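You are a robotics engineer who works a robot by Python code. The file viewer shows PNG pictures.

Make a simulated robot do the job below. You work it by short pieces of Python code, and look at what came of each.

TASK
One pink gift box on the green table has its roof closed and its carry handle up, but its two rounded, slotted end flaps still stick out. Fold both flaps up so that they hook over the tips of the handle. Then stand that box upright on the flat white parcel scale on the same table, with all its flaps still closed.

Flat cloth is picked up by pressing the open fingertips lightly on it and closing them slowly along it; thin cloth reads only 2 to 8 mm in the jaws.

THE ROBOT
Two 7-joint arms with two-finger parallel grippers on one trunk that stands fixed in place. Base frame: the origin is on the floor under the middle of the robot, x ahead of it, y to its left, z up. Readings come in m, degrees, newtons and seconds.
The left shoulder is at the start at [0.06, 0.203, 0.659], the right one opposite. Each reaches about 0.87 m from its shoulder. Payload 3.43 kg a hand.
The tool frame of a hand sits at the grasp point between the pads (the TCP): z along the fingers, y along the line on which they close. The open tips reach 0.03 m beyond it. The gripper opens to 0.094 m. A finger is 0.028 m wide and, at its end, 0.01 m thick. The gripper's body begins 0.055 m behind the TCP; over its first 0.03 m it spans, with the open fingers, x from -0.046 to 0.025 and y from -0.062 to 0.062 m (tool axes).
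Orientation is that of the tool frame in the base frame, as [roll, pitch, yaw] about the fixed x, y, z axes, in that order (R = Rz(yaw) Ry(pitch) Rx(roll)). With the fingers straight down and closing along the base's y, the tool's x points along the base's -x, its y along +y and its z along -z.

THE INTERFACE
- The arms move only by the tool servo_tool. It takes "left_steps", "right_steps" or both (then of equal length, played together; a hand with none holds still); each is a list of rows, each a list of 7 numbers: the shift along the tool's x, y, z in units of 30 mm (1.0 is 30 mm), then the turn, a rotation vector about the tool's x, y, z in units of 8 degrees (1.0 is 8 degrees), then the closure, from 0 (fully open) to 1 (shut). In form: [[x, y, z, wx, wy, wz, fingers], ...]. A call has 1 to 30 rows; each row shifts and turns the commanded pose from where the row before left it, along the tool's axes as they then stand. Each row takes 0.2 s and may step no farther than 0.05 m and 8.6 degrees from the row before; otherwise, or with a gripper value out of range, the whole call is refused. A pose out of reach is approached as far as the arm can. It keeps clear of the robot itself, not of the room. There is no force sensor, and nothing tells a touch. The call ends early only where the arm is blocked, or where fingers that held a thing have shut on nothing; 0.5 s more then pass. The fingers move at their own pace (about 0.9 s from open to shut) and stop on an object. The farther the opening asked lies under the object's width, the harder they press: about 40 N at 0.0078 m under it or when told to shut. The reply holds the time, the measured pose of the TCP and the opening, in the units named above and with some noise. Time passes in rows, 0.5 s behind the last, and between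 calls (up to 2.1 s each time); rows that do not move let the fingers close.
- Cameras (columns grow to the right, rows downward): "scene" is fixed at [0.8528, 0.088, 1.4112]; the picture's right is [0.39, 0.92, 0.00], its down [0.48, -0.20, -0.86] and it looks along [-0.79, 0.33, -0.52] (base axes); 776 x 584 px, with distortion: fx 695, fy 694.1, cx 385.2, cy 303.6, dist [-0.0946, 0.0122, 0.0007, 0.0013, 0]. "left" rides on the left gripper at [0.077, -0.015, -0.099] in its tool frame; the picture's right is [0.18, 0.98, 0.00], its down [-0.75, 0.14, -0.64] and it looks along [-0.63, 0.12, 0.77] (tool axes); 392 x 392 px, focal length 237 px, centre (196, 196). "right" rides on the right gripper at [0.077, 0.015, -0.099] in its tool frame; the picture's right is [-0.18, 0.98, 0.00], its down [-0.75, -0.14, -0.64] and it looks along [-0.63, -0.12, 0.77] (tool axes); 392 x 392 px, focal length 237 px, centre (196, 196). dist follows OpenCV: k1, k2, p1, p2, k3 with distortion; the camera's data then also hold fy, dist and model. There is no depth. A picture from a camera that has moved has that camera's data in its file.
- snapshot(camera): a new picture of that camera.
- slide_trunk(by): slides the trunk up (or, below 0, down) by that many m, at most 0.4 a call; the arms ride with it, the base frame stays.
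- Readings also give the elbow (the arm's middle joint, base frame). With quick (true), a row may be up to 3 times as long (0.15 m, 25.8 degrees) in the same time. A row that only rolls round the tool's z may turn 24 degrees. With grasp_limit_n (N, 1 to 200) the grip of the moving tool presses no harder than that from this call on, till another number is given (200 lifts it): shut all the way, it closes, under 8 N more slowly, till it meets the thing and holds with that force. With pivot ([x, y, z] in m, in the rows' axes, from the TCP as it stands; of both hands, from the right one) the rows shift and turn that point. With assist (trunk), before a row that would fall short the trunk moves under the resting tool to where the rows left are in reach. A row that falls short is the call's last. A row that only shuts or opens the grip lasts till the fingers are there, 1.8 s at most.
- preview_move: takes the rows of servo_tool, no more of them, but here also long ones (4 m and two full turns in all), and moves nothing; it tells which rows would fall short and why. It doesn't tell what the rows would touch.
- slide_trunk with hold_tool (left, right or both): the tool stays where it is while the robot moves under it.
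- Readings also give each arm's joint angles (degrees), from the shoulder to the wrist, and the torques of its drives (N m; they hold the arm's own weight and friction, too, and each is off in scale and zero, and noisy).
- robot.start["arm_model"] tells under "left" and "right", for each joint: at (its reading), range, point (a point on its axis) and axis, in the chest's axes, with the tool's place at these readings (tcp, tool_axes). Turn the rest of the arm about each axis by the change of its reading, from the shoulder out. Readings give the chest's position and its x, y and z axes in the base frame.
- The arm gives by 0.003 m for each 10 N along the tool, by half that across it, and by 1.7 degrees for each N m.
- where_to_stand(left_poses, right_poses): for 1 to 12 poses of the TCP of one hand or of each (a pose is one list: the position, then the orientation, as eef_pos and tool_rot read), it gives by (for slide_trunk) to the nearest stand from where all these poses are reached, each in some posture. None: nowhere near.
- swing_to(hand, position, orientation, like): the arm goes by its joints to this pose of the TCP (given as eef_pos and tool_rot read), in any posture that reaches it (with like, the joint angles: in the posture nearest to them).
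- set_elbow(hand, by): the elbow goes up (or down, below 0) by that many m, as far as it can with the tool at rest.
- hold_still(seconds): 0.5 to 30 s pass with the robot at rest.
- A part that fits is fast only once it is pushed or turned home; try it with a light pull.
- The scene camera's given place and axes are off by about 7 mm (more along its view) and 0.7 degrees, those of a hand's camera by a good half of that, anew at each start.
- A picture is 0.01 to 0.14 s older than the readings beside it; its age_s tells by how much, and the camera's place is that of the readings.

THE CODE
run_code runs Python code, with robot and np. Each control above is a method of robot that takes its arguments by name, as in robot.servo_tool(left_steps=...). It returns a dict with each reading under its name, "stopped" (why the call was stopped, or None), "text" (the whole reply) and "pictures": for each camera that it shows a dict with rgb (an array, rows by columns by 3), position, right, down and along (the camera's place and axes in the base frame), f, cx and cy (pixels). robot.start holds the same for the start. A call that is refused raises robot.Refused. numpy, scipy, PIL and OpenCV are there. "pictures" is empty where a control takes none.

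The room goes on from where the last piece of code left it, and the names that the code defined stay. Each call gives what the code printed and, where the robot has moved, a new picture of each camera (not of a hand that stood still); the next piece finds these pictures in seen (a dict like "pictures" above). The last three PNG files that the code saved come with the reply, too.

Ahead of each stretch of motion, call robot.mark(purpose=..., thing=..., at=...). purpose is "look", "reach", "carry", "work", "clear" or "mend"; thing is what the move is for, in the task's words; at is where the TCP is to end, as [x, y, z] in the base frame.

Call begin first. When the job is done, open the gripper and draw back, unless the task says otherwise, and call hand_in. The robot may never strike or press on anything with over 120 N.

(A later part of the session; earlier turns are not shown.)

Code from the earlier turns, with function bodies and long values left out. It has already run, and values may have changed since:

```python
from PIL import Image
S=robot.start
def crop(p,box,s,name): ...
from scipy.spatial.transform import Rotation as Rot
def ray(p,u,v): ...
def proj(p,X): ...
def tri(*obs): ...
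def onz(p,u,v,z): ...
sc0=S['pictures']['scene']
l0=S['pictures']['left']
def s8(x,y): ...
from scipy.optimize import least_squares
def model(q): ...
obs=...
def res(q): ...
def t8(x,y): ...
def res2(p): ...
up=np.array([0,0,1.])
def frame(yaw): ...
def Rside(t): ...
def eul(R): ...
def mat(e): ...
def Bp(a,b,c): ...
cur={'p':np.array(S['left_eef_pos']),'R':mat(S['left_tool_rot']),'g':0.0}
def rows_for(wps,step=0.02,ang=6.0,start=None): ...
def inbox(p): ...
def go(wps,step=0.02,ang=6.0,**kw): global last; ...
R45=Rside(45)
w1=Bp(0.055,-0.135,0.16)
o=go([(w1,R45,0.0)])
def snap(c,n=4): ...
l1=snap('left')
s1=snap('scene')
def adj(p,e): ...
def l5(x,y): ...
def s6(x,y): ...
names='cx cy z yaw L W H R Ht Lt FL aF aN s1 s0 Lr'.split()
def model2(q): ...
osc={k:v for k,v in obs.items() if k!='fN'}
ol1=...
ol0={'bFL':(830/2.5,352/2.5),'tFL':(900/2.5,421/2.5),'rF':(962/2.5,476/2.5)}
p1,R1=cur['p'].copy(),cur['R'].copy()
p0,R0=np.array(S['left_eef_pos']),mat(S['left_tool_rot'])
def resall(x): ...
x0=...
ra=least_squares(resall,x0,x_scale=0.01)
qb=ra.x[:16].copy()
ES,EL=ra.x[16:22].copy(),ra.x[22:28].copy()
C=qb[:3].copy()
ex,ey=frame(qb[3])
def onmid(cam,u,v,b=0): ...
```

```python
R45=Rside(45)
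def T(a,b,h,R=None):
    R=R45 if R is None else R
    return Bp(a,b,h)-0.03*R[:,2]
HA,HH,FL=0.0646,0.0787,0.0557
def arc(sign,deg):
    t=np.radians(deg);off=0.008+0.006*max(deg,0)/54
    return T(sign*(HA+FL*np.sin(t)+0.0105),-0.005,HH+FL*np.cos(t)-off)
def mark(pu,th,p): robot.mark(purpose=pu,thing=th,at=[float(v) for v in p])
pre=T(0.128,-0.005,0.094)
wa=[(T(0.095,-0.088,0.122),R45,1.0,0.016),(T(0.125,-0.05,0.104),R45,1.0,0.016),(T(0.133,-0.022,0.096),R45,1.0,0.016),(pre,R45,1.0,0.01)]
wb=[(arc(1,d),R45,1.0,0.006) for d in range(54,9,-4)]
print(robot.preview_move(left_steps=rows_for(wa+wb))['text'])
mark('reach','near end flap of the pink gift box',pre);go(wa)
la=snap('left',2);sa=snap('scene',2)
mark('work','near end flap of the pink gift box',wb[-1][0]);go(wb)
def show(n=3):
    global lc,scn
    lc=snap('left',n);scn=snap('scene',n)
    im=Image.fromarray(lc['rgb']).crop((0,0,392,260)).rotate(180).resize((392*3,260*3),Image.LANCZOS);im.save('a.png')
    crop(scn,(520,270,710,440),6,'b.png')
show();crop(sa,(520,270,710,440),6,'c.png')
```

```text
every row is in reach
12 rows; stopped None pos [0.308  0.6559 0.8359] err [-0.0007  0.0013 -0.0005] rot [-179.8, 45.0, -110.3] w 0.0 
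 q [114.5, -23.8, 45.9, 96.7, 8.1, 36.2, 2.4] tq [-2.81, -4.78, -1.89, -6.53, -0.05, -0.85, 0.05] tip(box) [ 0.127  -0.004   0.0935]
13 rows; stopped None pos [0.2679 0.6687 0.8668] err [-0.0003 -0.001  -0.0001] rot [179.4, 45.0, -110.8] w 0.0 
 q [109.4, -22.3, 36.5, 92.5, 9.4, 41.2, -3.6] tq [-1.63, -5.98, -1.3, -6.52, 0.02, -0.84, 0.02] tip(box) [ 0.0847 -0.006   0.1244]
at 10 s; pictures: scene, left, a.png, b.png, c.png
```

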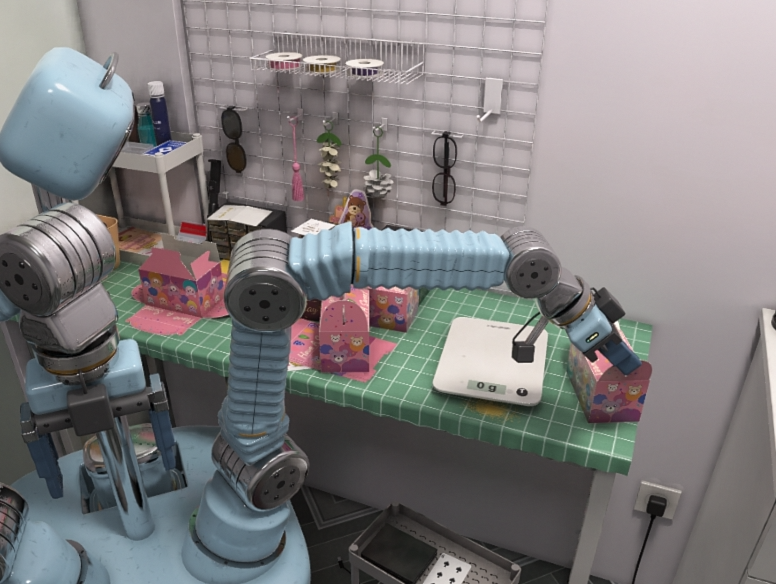

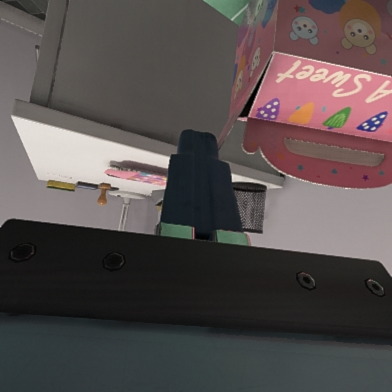

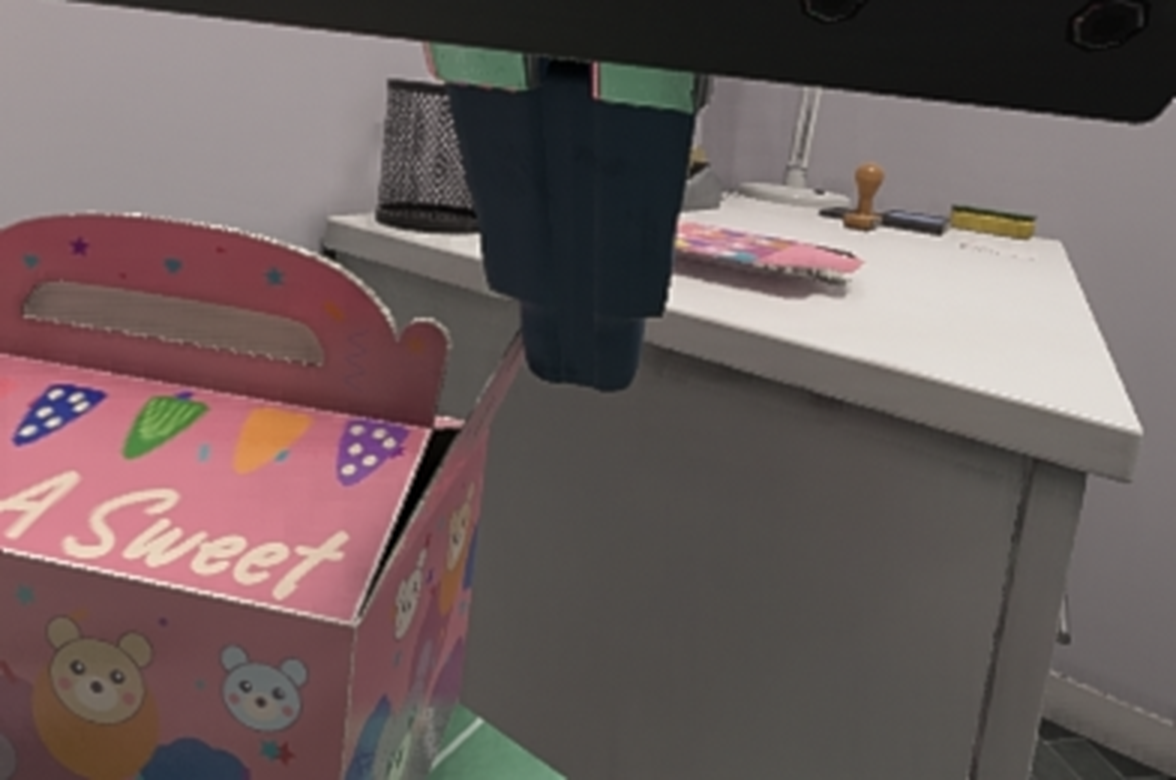

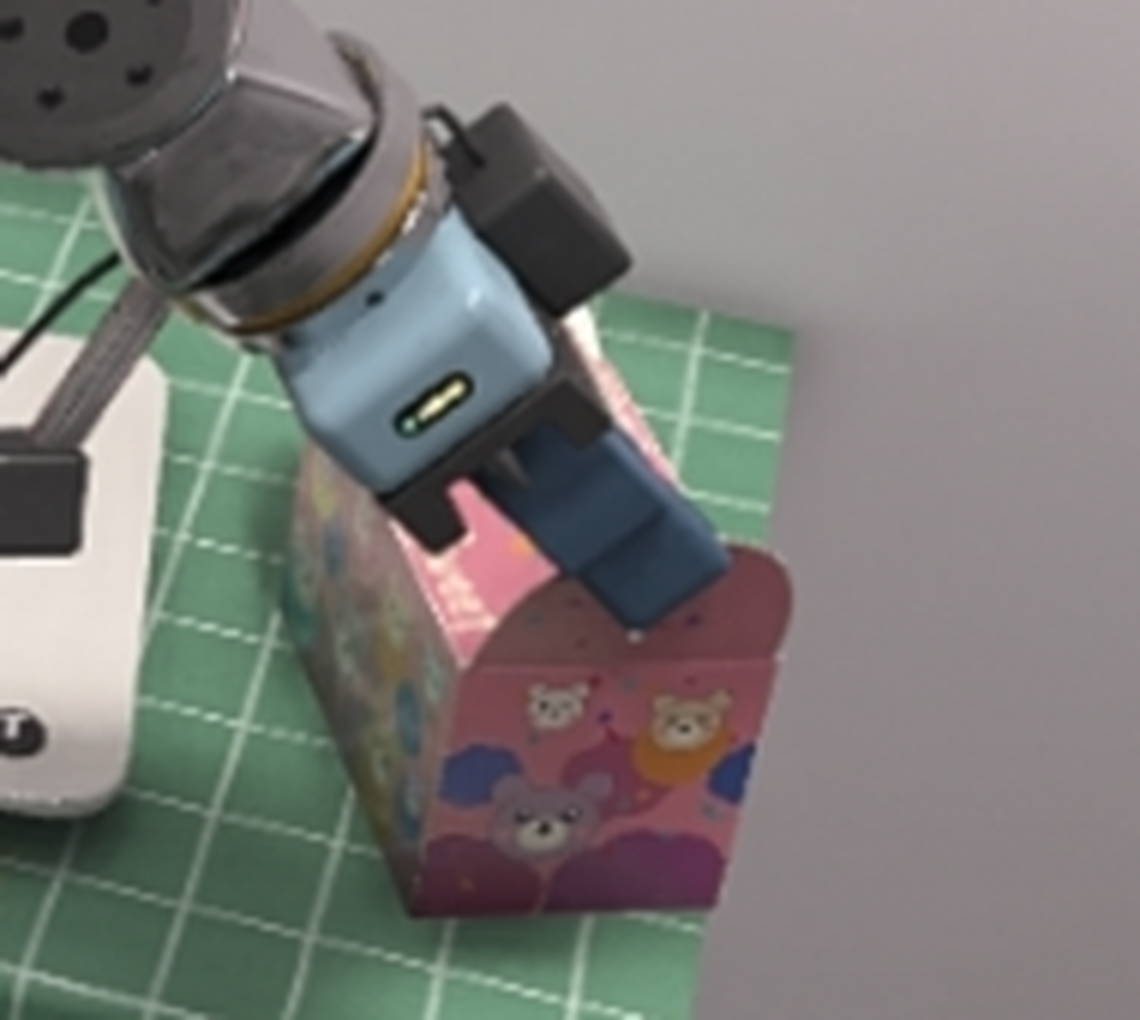

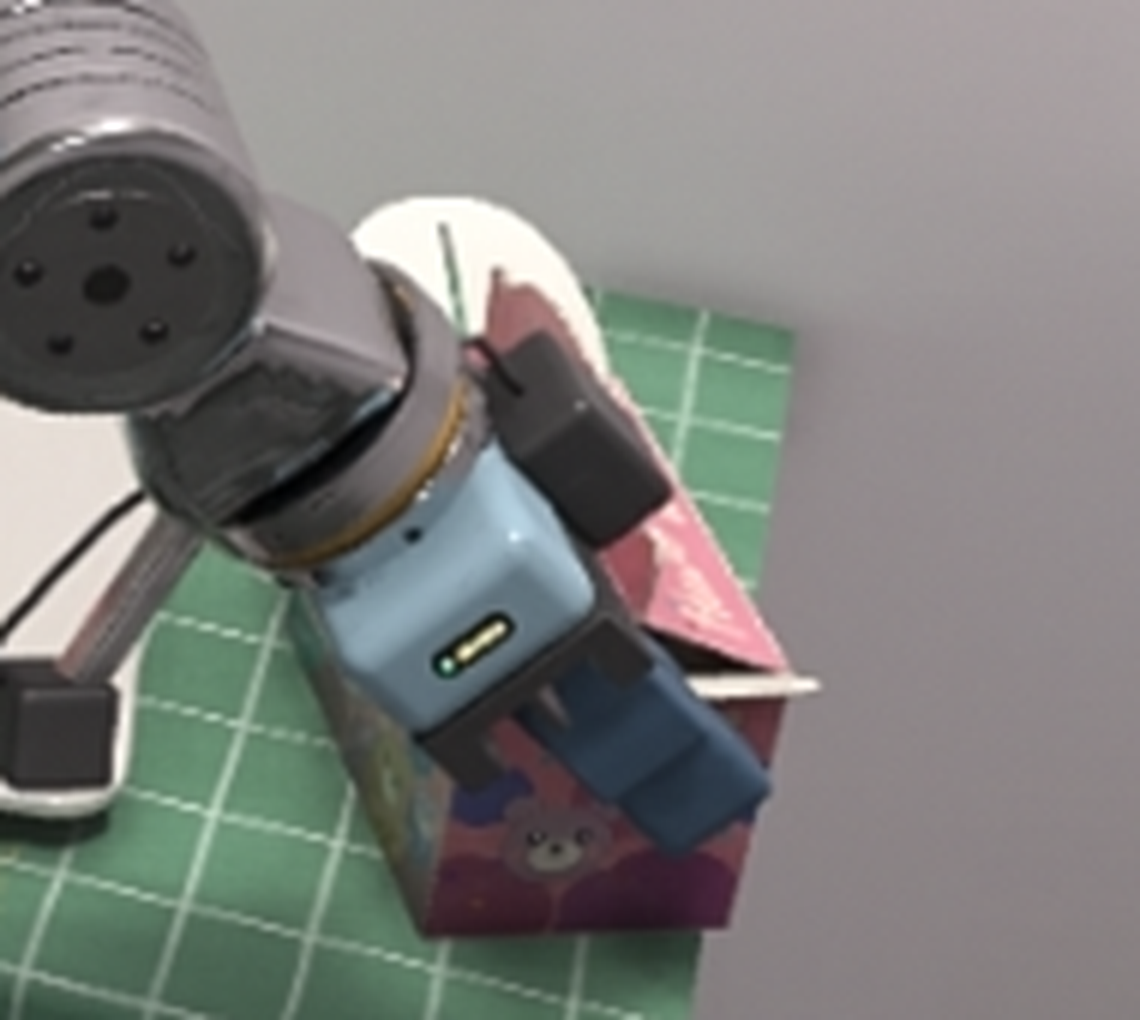

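```python
def la3(x,y): return (392-x/3,260-y/3)
def sb6(x,y): return (520+x/6,270+y/6)
def fitpose(obl,obs_,lcam=None,scam=None):
    lcam=adj(lcam or lc,EL);scam=adj(scam or scn,ES)
    def f(x):
        q=qb.copy();q[[0,1,3]]=x;m=model2(q)
        return np.concatenate([0.5*(proj(lcam,m[k])[0]-v) for k,v in obl.items()]+[proj(scam,m[k])[0]-v for k,v in obs_.items()])
    r=least_squares(f,[C[0],C[1],np.arctan2(ex[1],ex[0])]);print('pose',r.x[:2],np.degrees(r.x[2]),'shift',inbox([r.x[0],r.x[1],C[2]]),'res',r.fun.round(1));return r.x
fitpose({'tNL':la3(357,623),'rN':la3(433,428),'hN':la3(428,319)},{'bNL':sb6(412,917),'bNR':sb6(717,906),'tNL':sb6(463,668),'tNR':sb6(779,657),'bFL':sb6(281,608)})
fitpose({},{'bNL':sb6(412,917),'bNR':sb6(717,906),'tNL':sb6(463,668),'tNR':sb6(779,657),'bFL':sb6(281,608)})
for uv in [(433,428),(428,319),(450,345),(400,342),(522,332)]: print(onmid(adj(lc,EL),*la3(*uv)))
crop(lc,(190,30,310,180),8,'a.png')
crop(la,(100,0,392,220),4,'b.png')
```

```text
pose [0.1897 0.727 ] -20.55081405374949 shift [-0.0087  0.0001  0.    ] res [-0.3  0.2 -0.8  0.7 -0.9  0.6 -0.1 -0.4 -0.7 -0.3 -0.2 -0.7 -0.7 -0.4  0.  -0.3]
pose [0.1907 0.7266] -20.334946312922913 shift [-0.0077  0.0002  0.    ] res [ 0.3  0.1 -0.3  0.1  0.2 -0.2 -0.3 -0.   0.1  0.1]
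[ 0.0526 -0.      0.0937]
[ 0.0491 -0.      0.1169]
[0.0544 0.     0.1121]
[ 0.0436 -0.      0.1111]
[0.0693 0.     0.1173]
at 10 s; pictures: a.png, b.png
```

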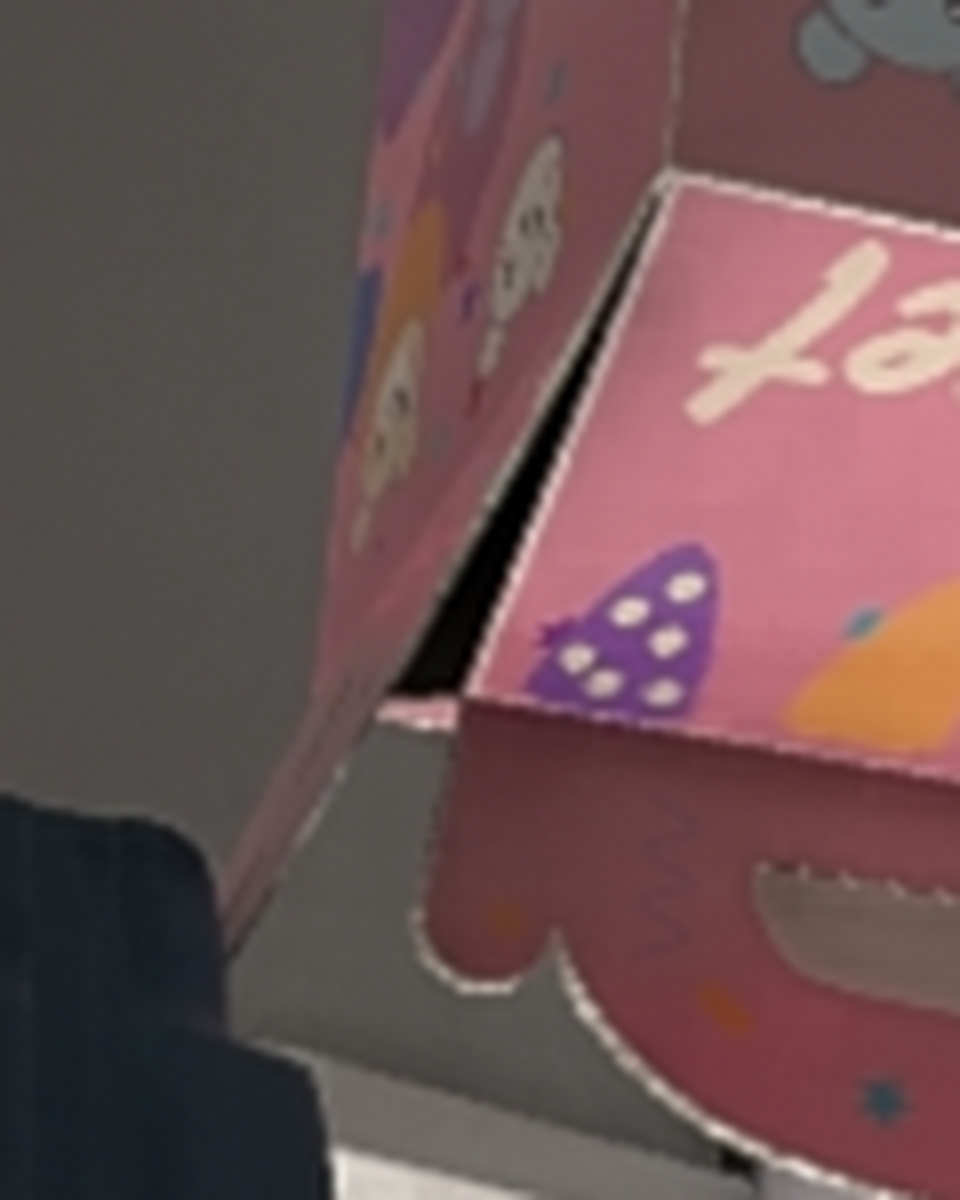

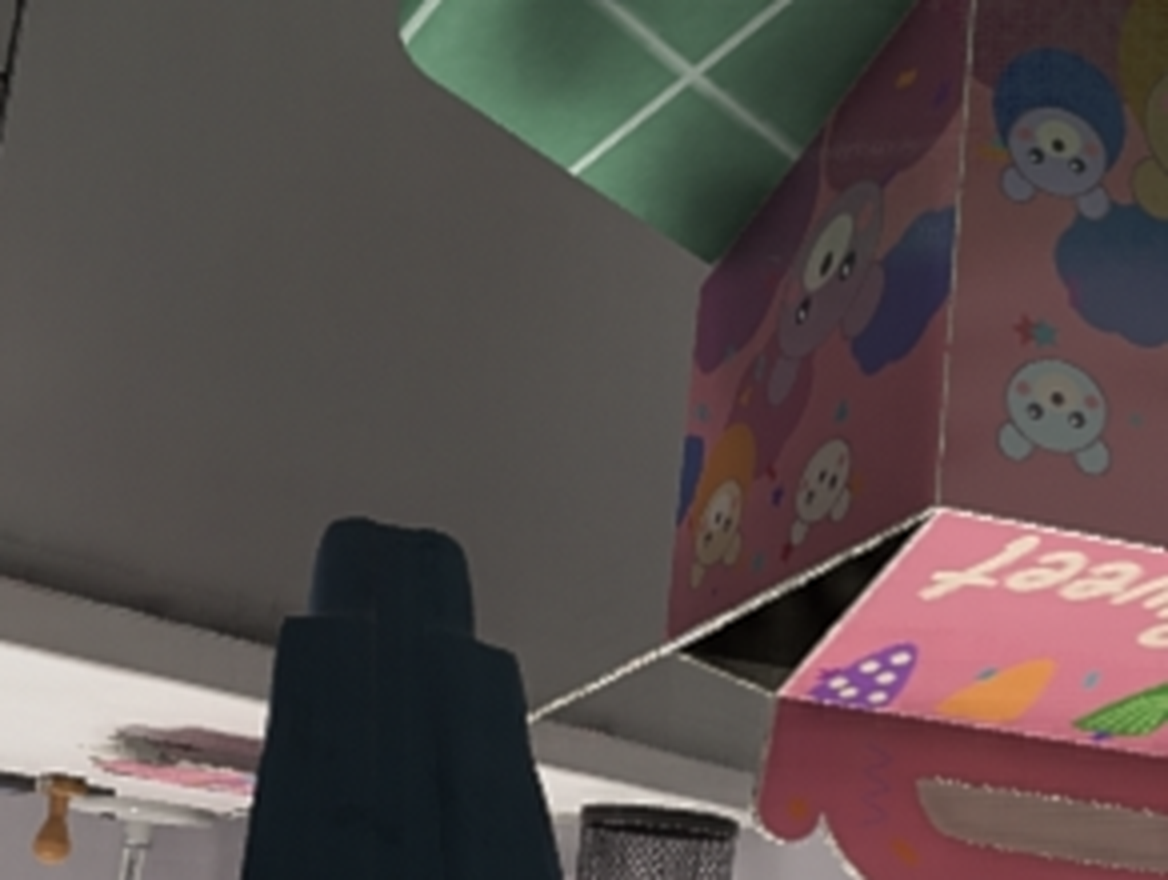

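```python
C0=C.copy();C=C-0.0083*ex
tg=T(0.079,-0.005,0.1265)
mark('work','near end flap of the pink gift box',tg);go([(tg,R45,1.0,0.003)]);show()
```

```text
5 rows; stopped None pos [0.2566 0.6766 0.869 ] err [0.0016 0.002  0.0001] rot [180.0, 44.9, -110.3] w 0.0 
 q [107.9, -21.5, 33.7, 92.0, 10.4, 41.8, -5.6] tq [-2.02, -6.39, -1.48, -6.74, 0.09, -0.86, -0.02] tip(box) [ 0.0798 -0.0026  0.1265]
at 11 s; pictures: scene, left, a.png, b.png
```

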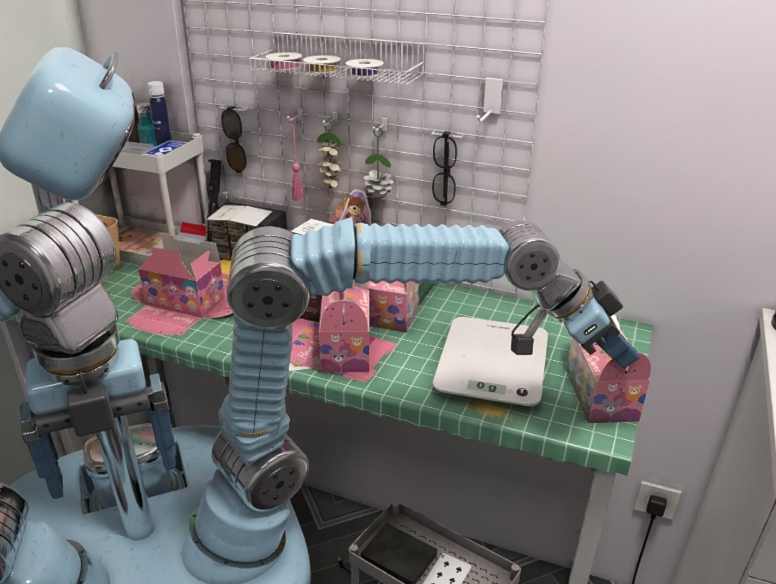

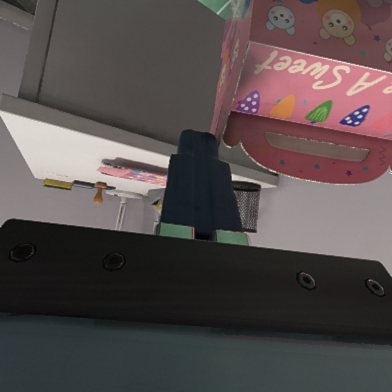

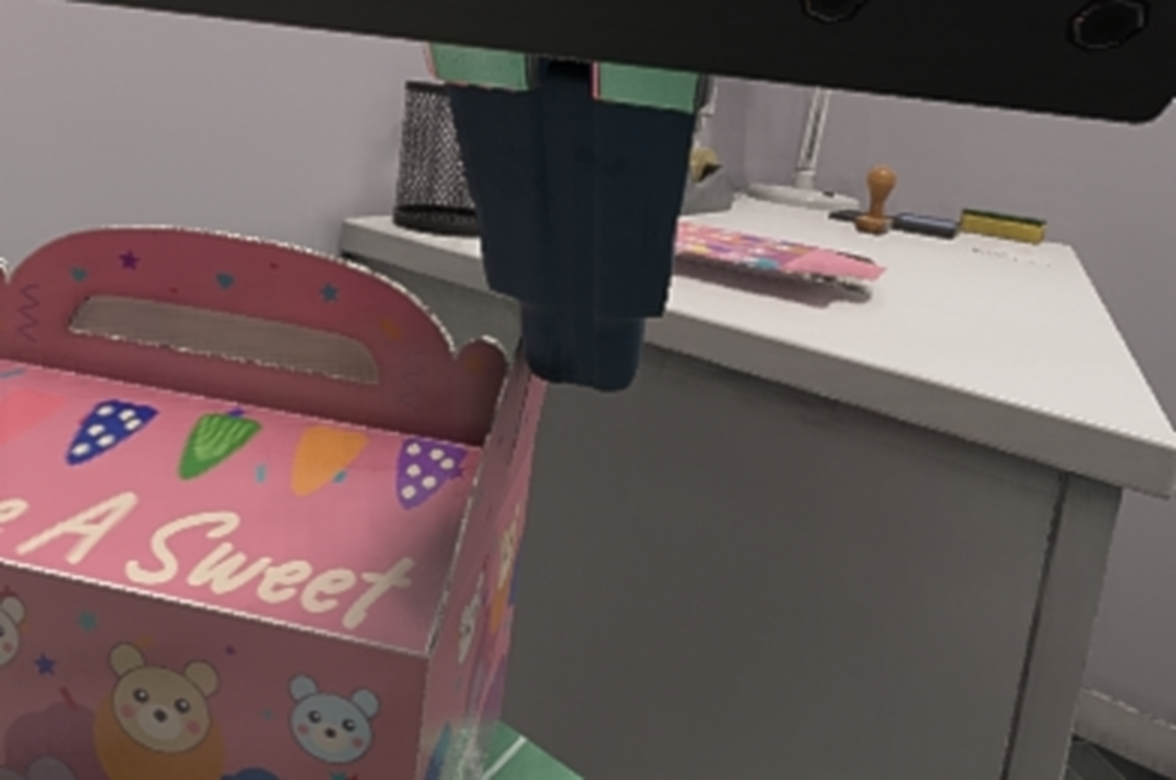

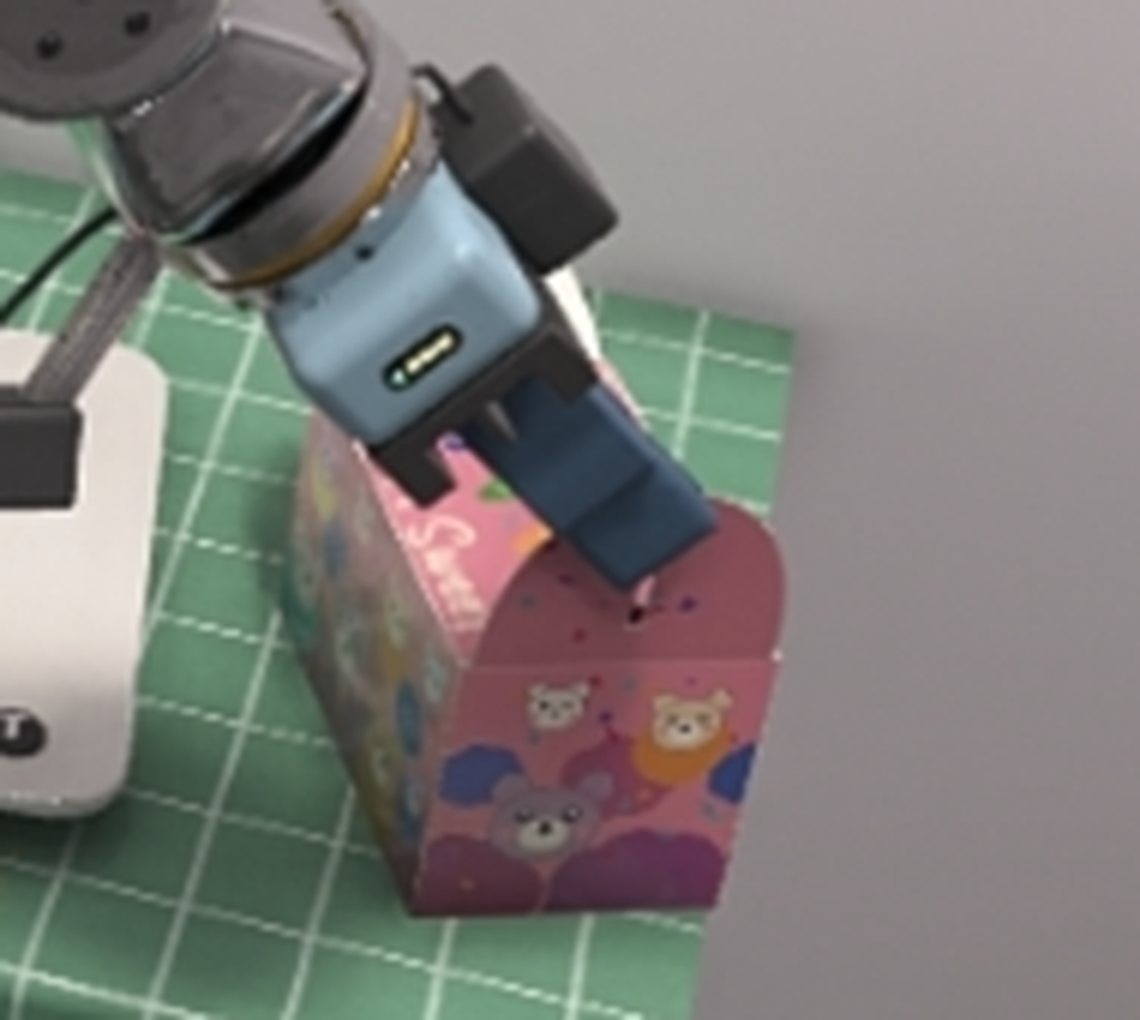

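```python
tg=T(0.068,-0.005,0.126)
mark('work','near end flap of the pink gift box',tg);go([(tg,R45,1.0,0.0025)]);show()
crop(lc,(170,20,290,170),7,'c.png')
```

```text
5 rows; stopped None pos [0.2444 0.6776 0.8676] err [-0.0003 -0.0008 -0.0008] rot [-179.9, 44.9, -110.3] w 0.0 
 q [106.3, -21.4, 30.8, 92.6, 11.4, 41.6, -7.8] tq [-1.71, -6.69, -1.06, -6.85, 0.1, -0.74, -0.01] tip(box) [ 0.0681 -0.0059  0.1251]
at 13 s; pictures: scene, left, a.png, b.png, c.png
```

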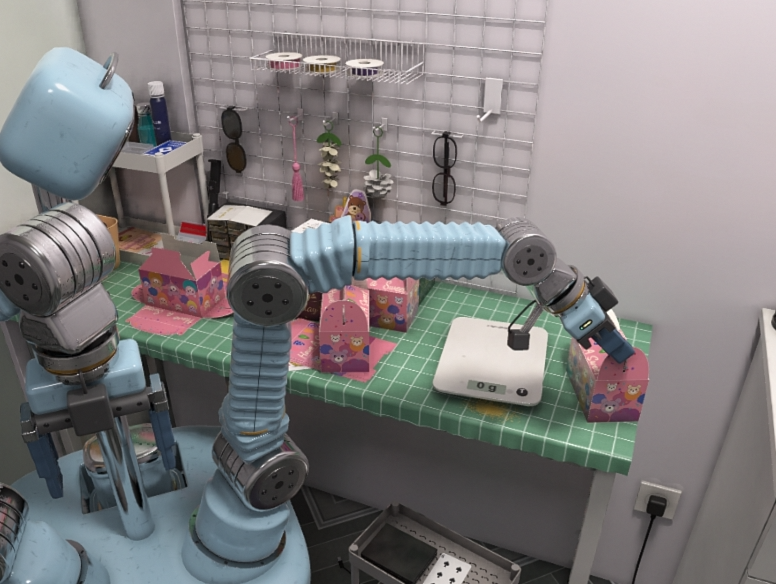

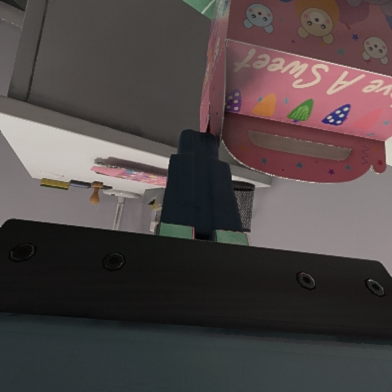

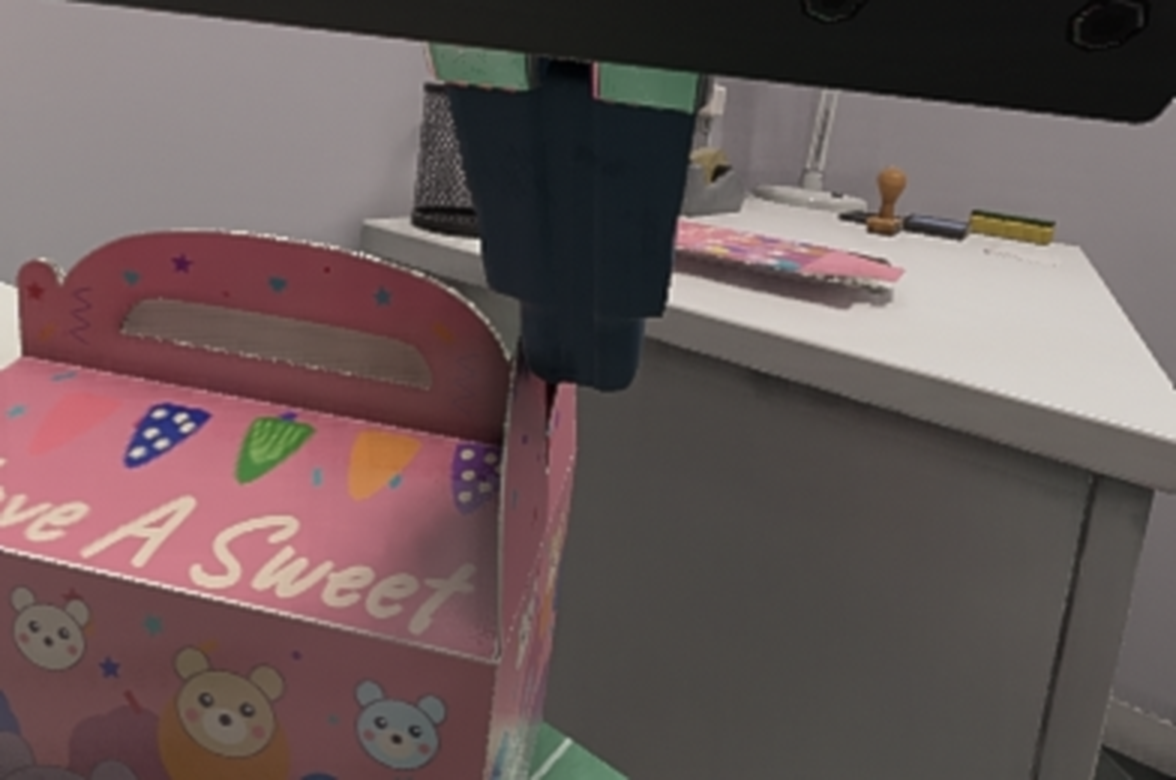

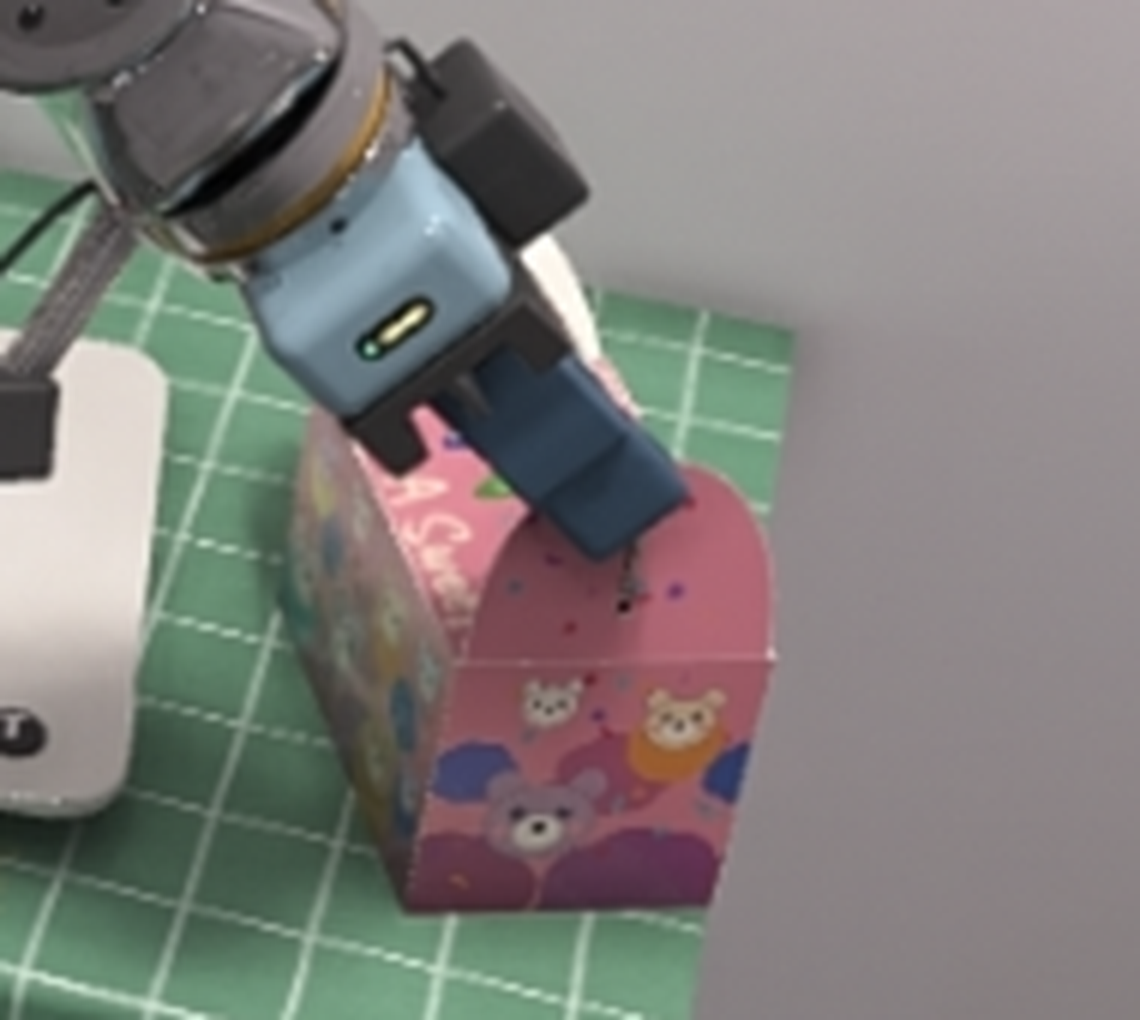

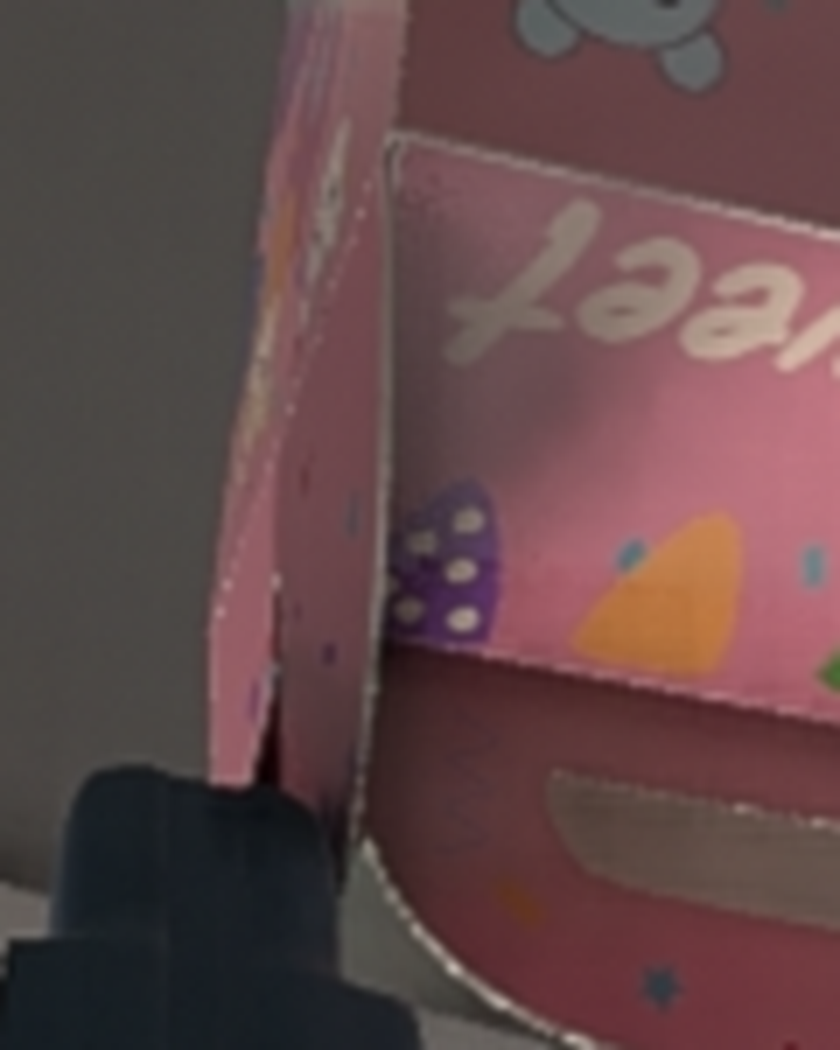

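```python
x=fitpose({'tNL':la3(498,660),'rF':la3(22,357),'hF':la3(37,258)},{'bNL':sb6(404,913),'bNR':sb6(711,904),'tNL':sb6(455,664),'tNR':sb6(773,656),'bFL':sb6(279,605)})
for uv in [(277,580),(278,700),(280,785),(252,785)]: print(onmid(adj(lc,EL),170+uv[0]/7,20+uv[1]/7))
for a,b in [((328,655),(553,560)),((352,512),(514,586)),((304,473),(571,628))]:
    X,e=tri((adj(lc,EL),170+a[0]/7,20+a[1]/7),(adj(scn,ES),*sb6(*b)));print(inbox(X),e)
print(inbox(tri((adj(lc,EL),*la3(498,660)),(adj(scn,ES),*sb6(455,664)))[0]))
```

```text
pose [0.189  0.7266] -20.933130872772733 shift [-0.001  -0.0005  0.    ] res [-0.5 -0.4  0.3  0.8 -0.2  0.3  0.4 -0.1 -0.5 -0.1  0.3 -0.4 -0.4 -0.3  0.1 -0.1]
[0.0617 0.     0.09  ]
[ 0.0602 -0.      0.101 ]
[0.0591 0.     0.1088]
[0.0616 0.     0.1092]
[ 0.0594 -0.0196  0.1054] [0.0, 0.0]
[ 0.0604 -0.0283  0.0986] [0.0001, 0.0001]
[ 0.0622 -0.0129  0.0871] [0.0, 0.0]
[ 0.0628 -0.0399  0.0782]
at 13 s; pictures: none, as the robot has not moved
```

```python
tg=T(0.0645,-0.005,0.1255)
mark('work','near end flap of the pink gift box',tg);go([(tg,R45,1.0,0.002)]);show()
crop(lc,(170,20,290,170),7,'c.png')
```

```text
2 rows; stopped None pos [0.2405 0.6795 0.8674] err [-0.0009 -0.0002 -0.0005] rot [-179.9, 45.3, -110.4] w 0.0 
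 q [105.8, -21.4, 30.0, 93.0, 11.8, 41.0, -8.4] tq [-1.72, -6.57, -1.41, -7.07, 0.08, -0.77, -0.02] tip(box) [ 0.0638 -0.0053  0.1251]
at 14 s; pictures: scene, left, a.png, b.png, c.png
```

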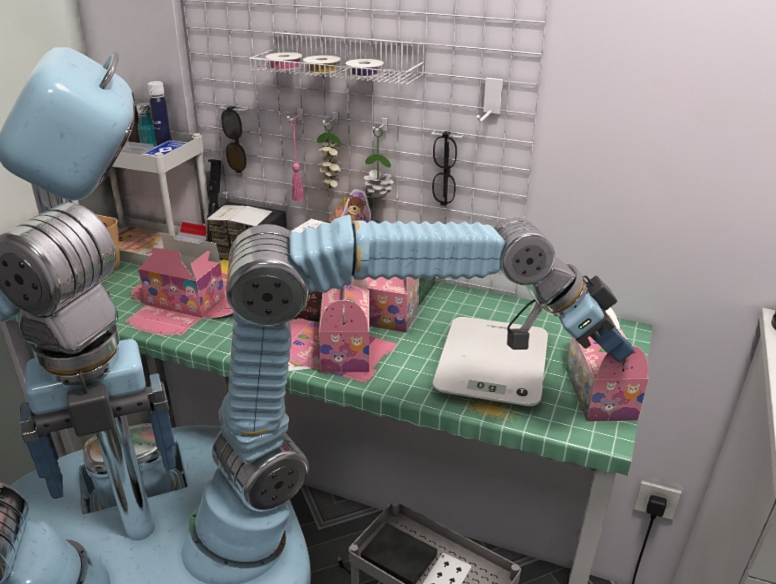

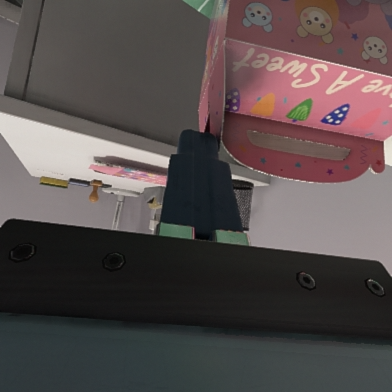

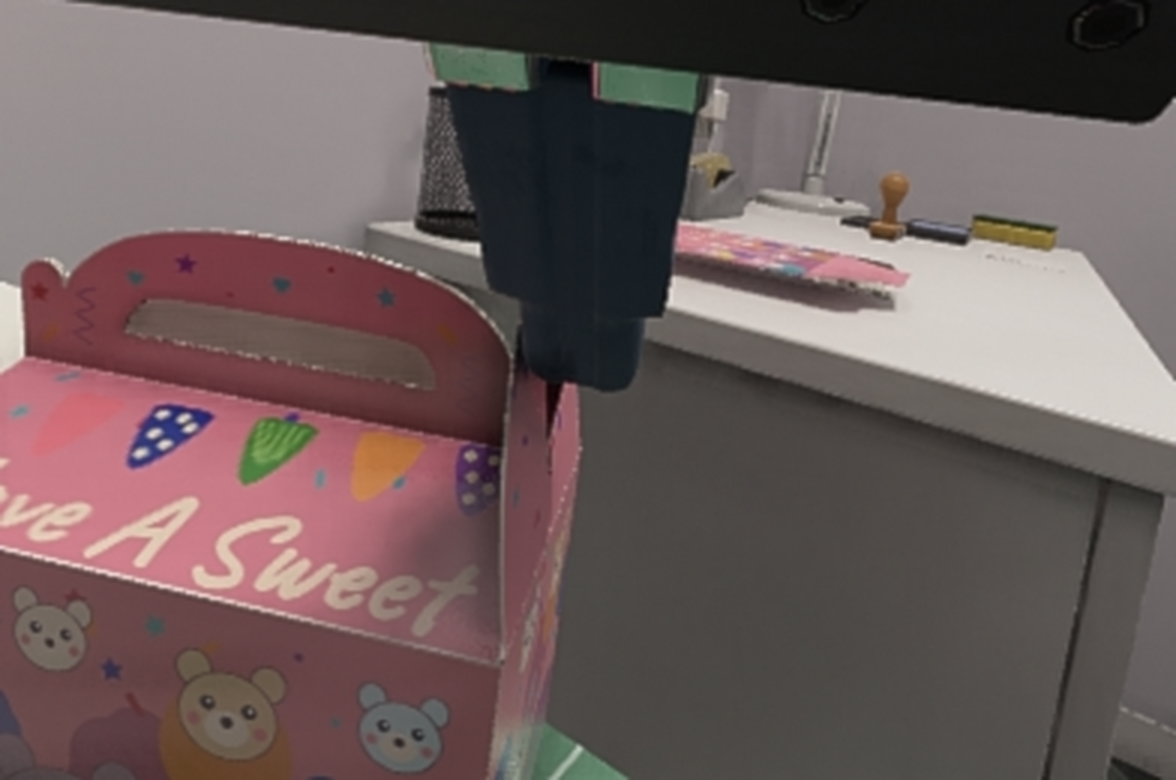

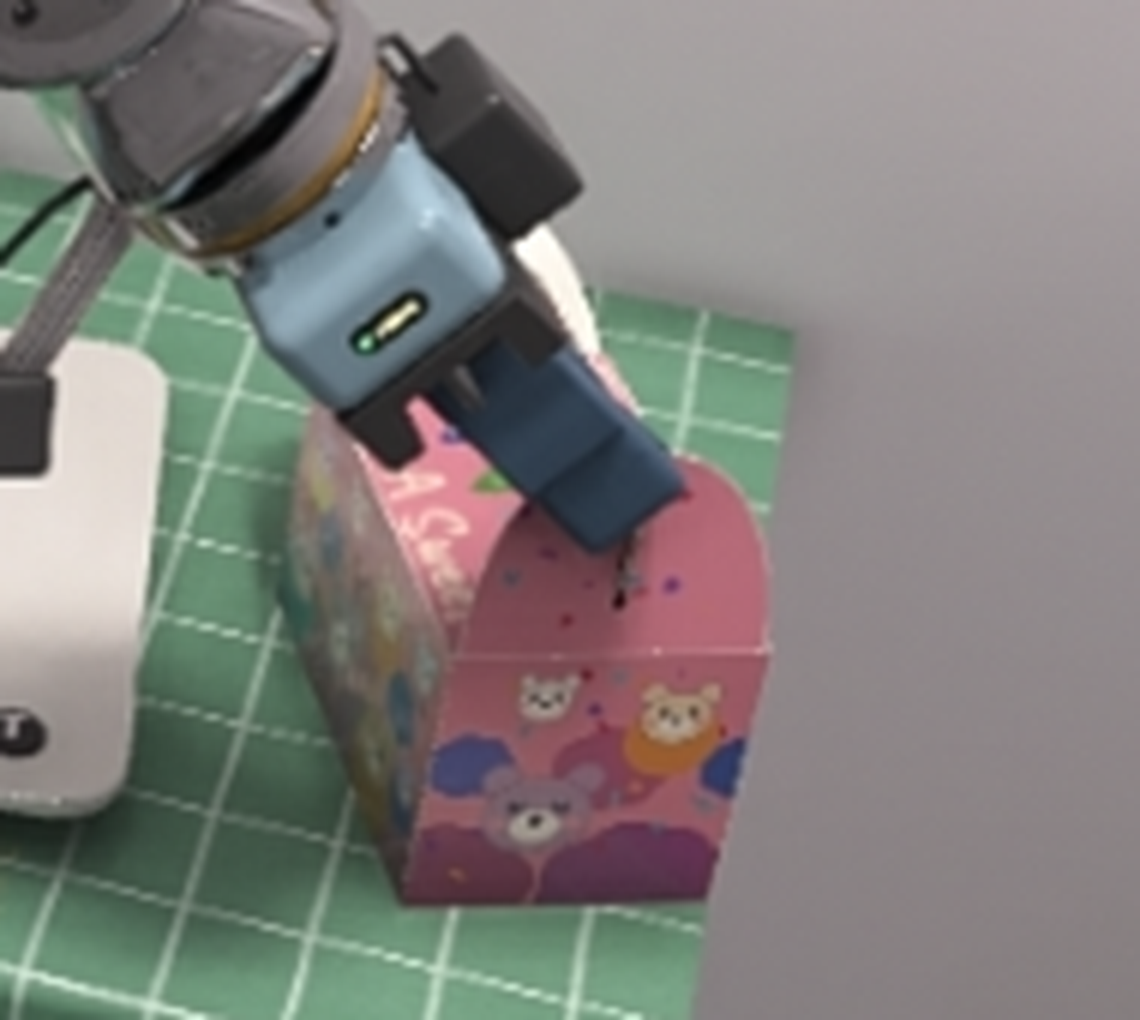

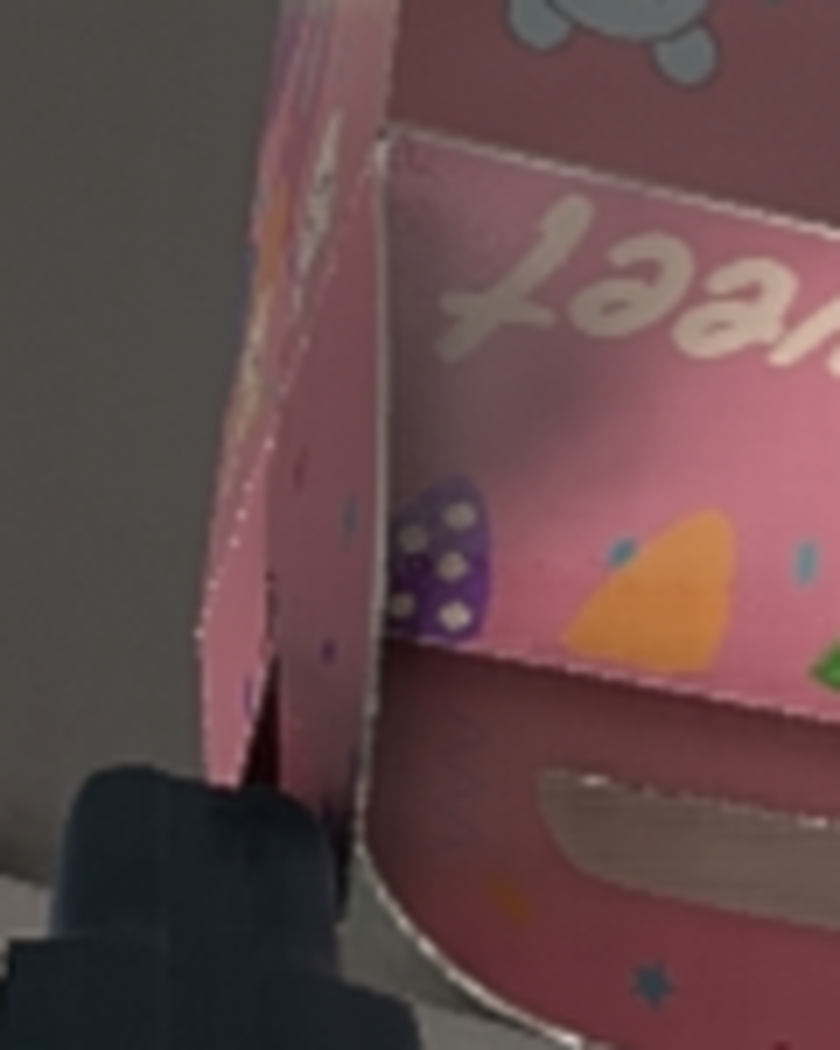

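```python
x=fitpose({'tNL':la3(502,661),'rF':la3(27,357),'hF':la3(41,258)},{'bNL':sb6(401,906),'bNR':sb6(707,898),'tNL':sb6(451,657),'tNR':sb6(769,649),'bFL':sb6(276,599)})
C=np.array([x[0],x[1],C[2]]);ex,ey=frame(x[2]);R45=Rside(45)
w=[(T(0.076,-0.009,0.131),R45,1.0,0.006),(T(0.077,-0.032,0.155),R45,1.0,0.015),(T(0.055,-0.048,0.163),R45,1.0,0.02),(T(0.0,-0.06,0.16),R45,1.0,0.02)]
mark('reach','far end flap of the pink gift box',w[-1][0]);go(w);show()
```

```text
pose [0.1873 0.7277] -21.436683180626524 shift [-0.003  -0.0001  0.    ] res [-0.4 -0.6  0.8  1.1  0.1  0.7  0.4  0.  -0.3  0.2  0.4 -0.2 -0.3  0.2  0.9  0. ]
10 rows; stopped None pos [0.1566 0.6528 0.9037] err [-0.001   0.0007  0.0013] rot [-179.9, 44.8, -111.3] w 0.0 
 q [96.2, -26.3, 9.8, 93.9, 19.1, 49.7, -22.9] tq [-0.31, -6.56, -0.29, -6.86, 0.18, -0.62, 0.04] tip(box) [-0.0012 -0.0598  0.1612]
at 16 s; pictures: scene, left, a.png, b.png
```

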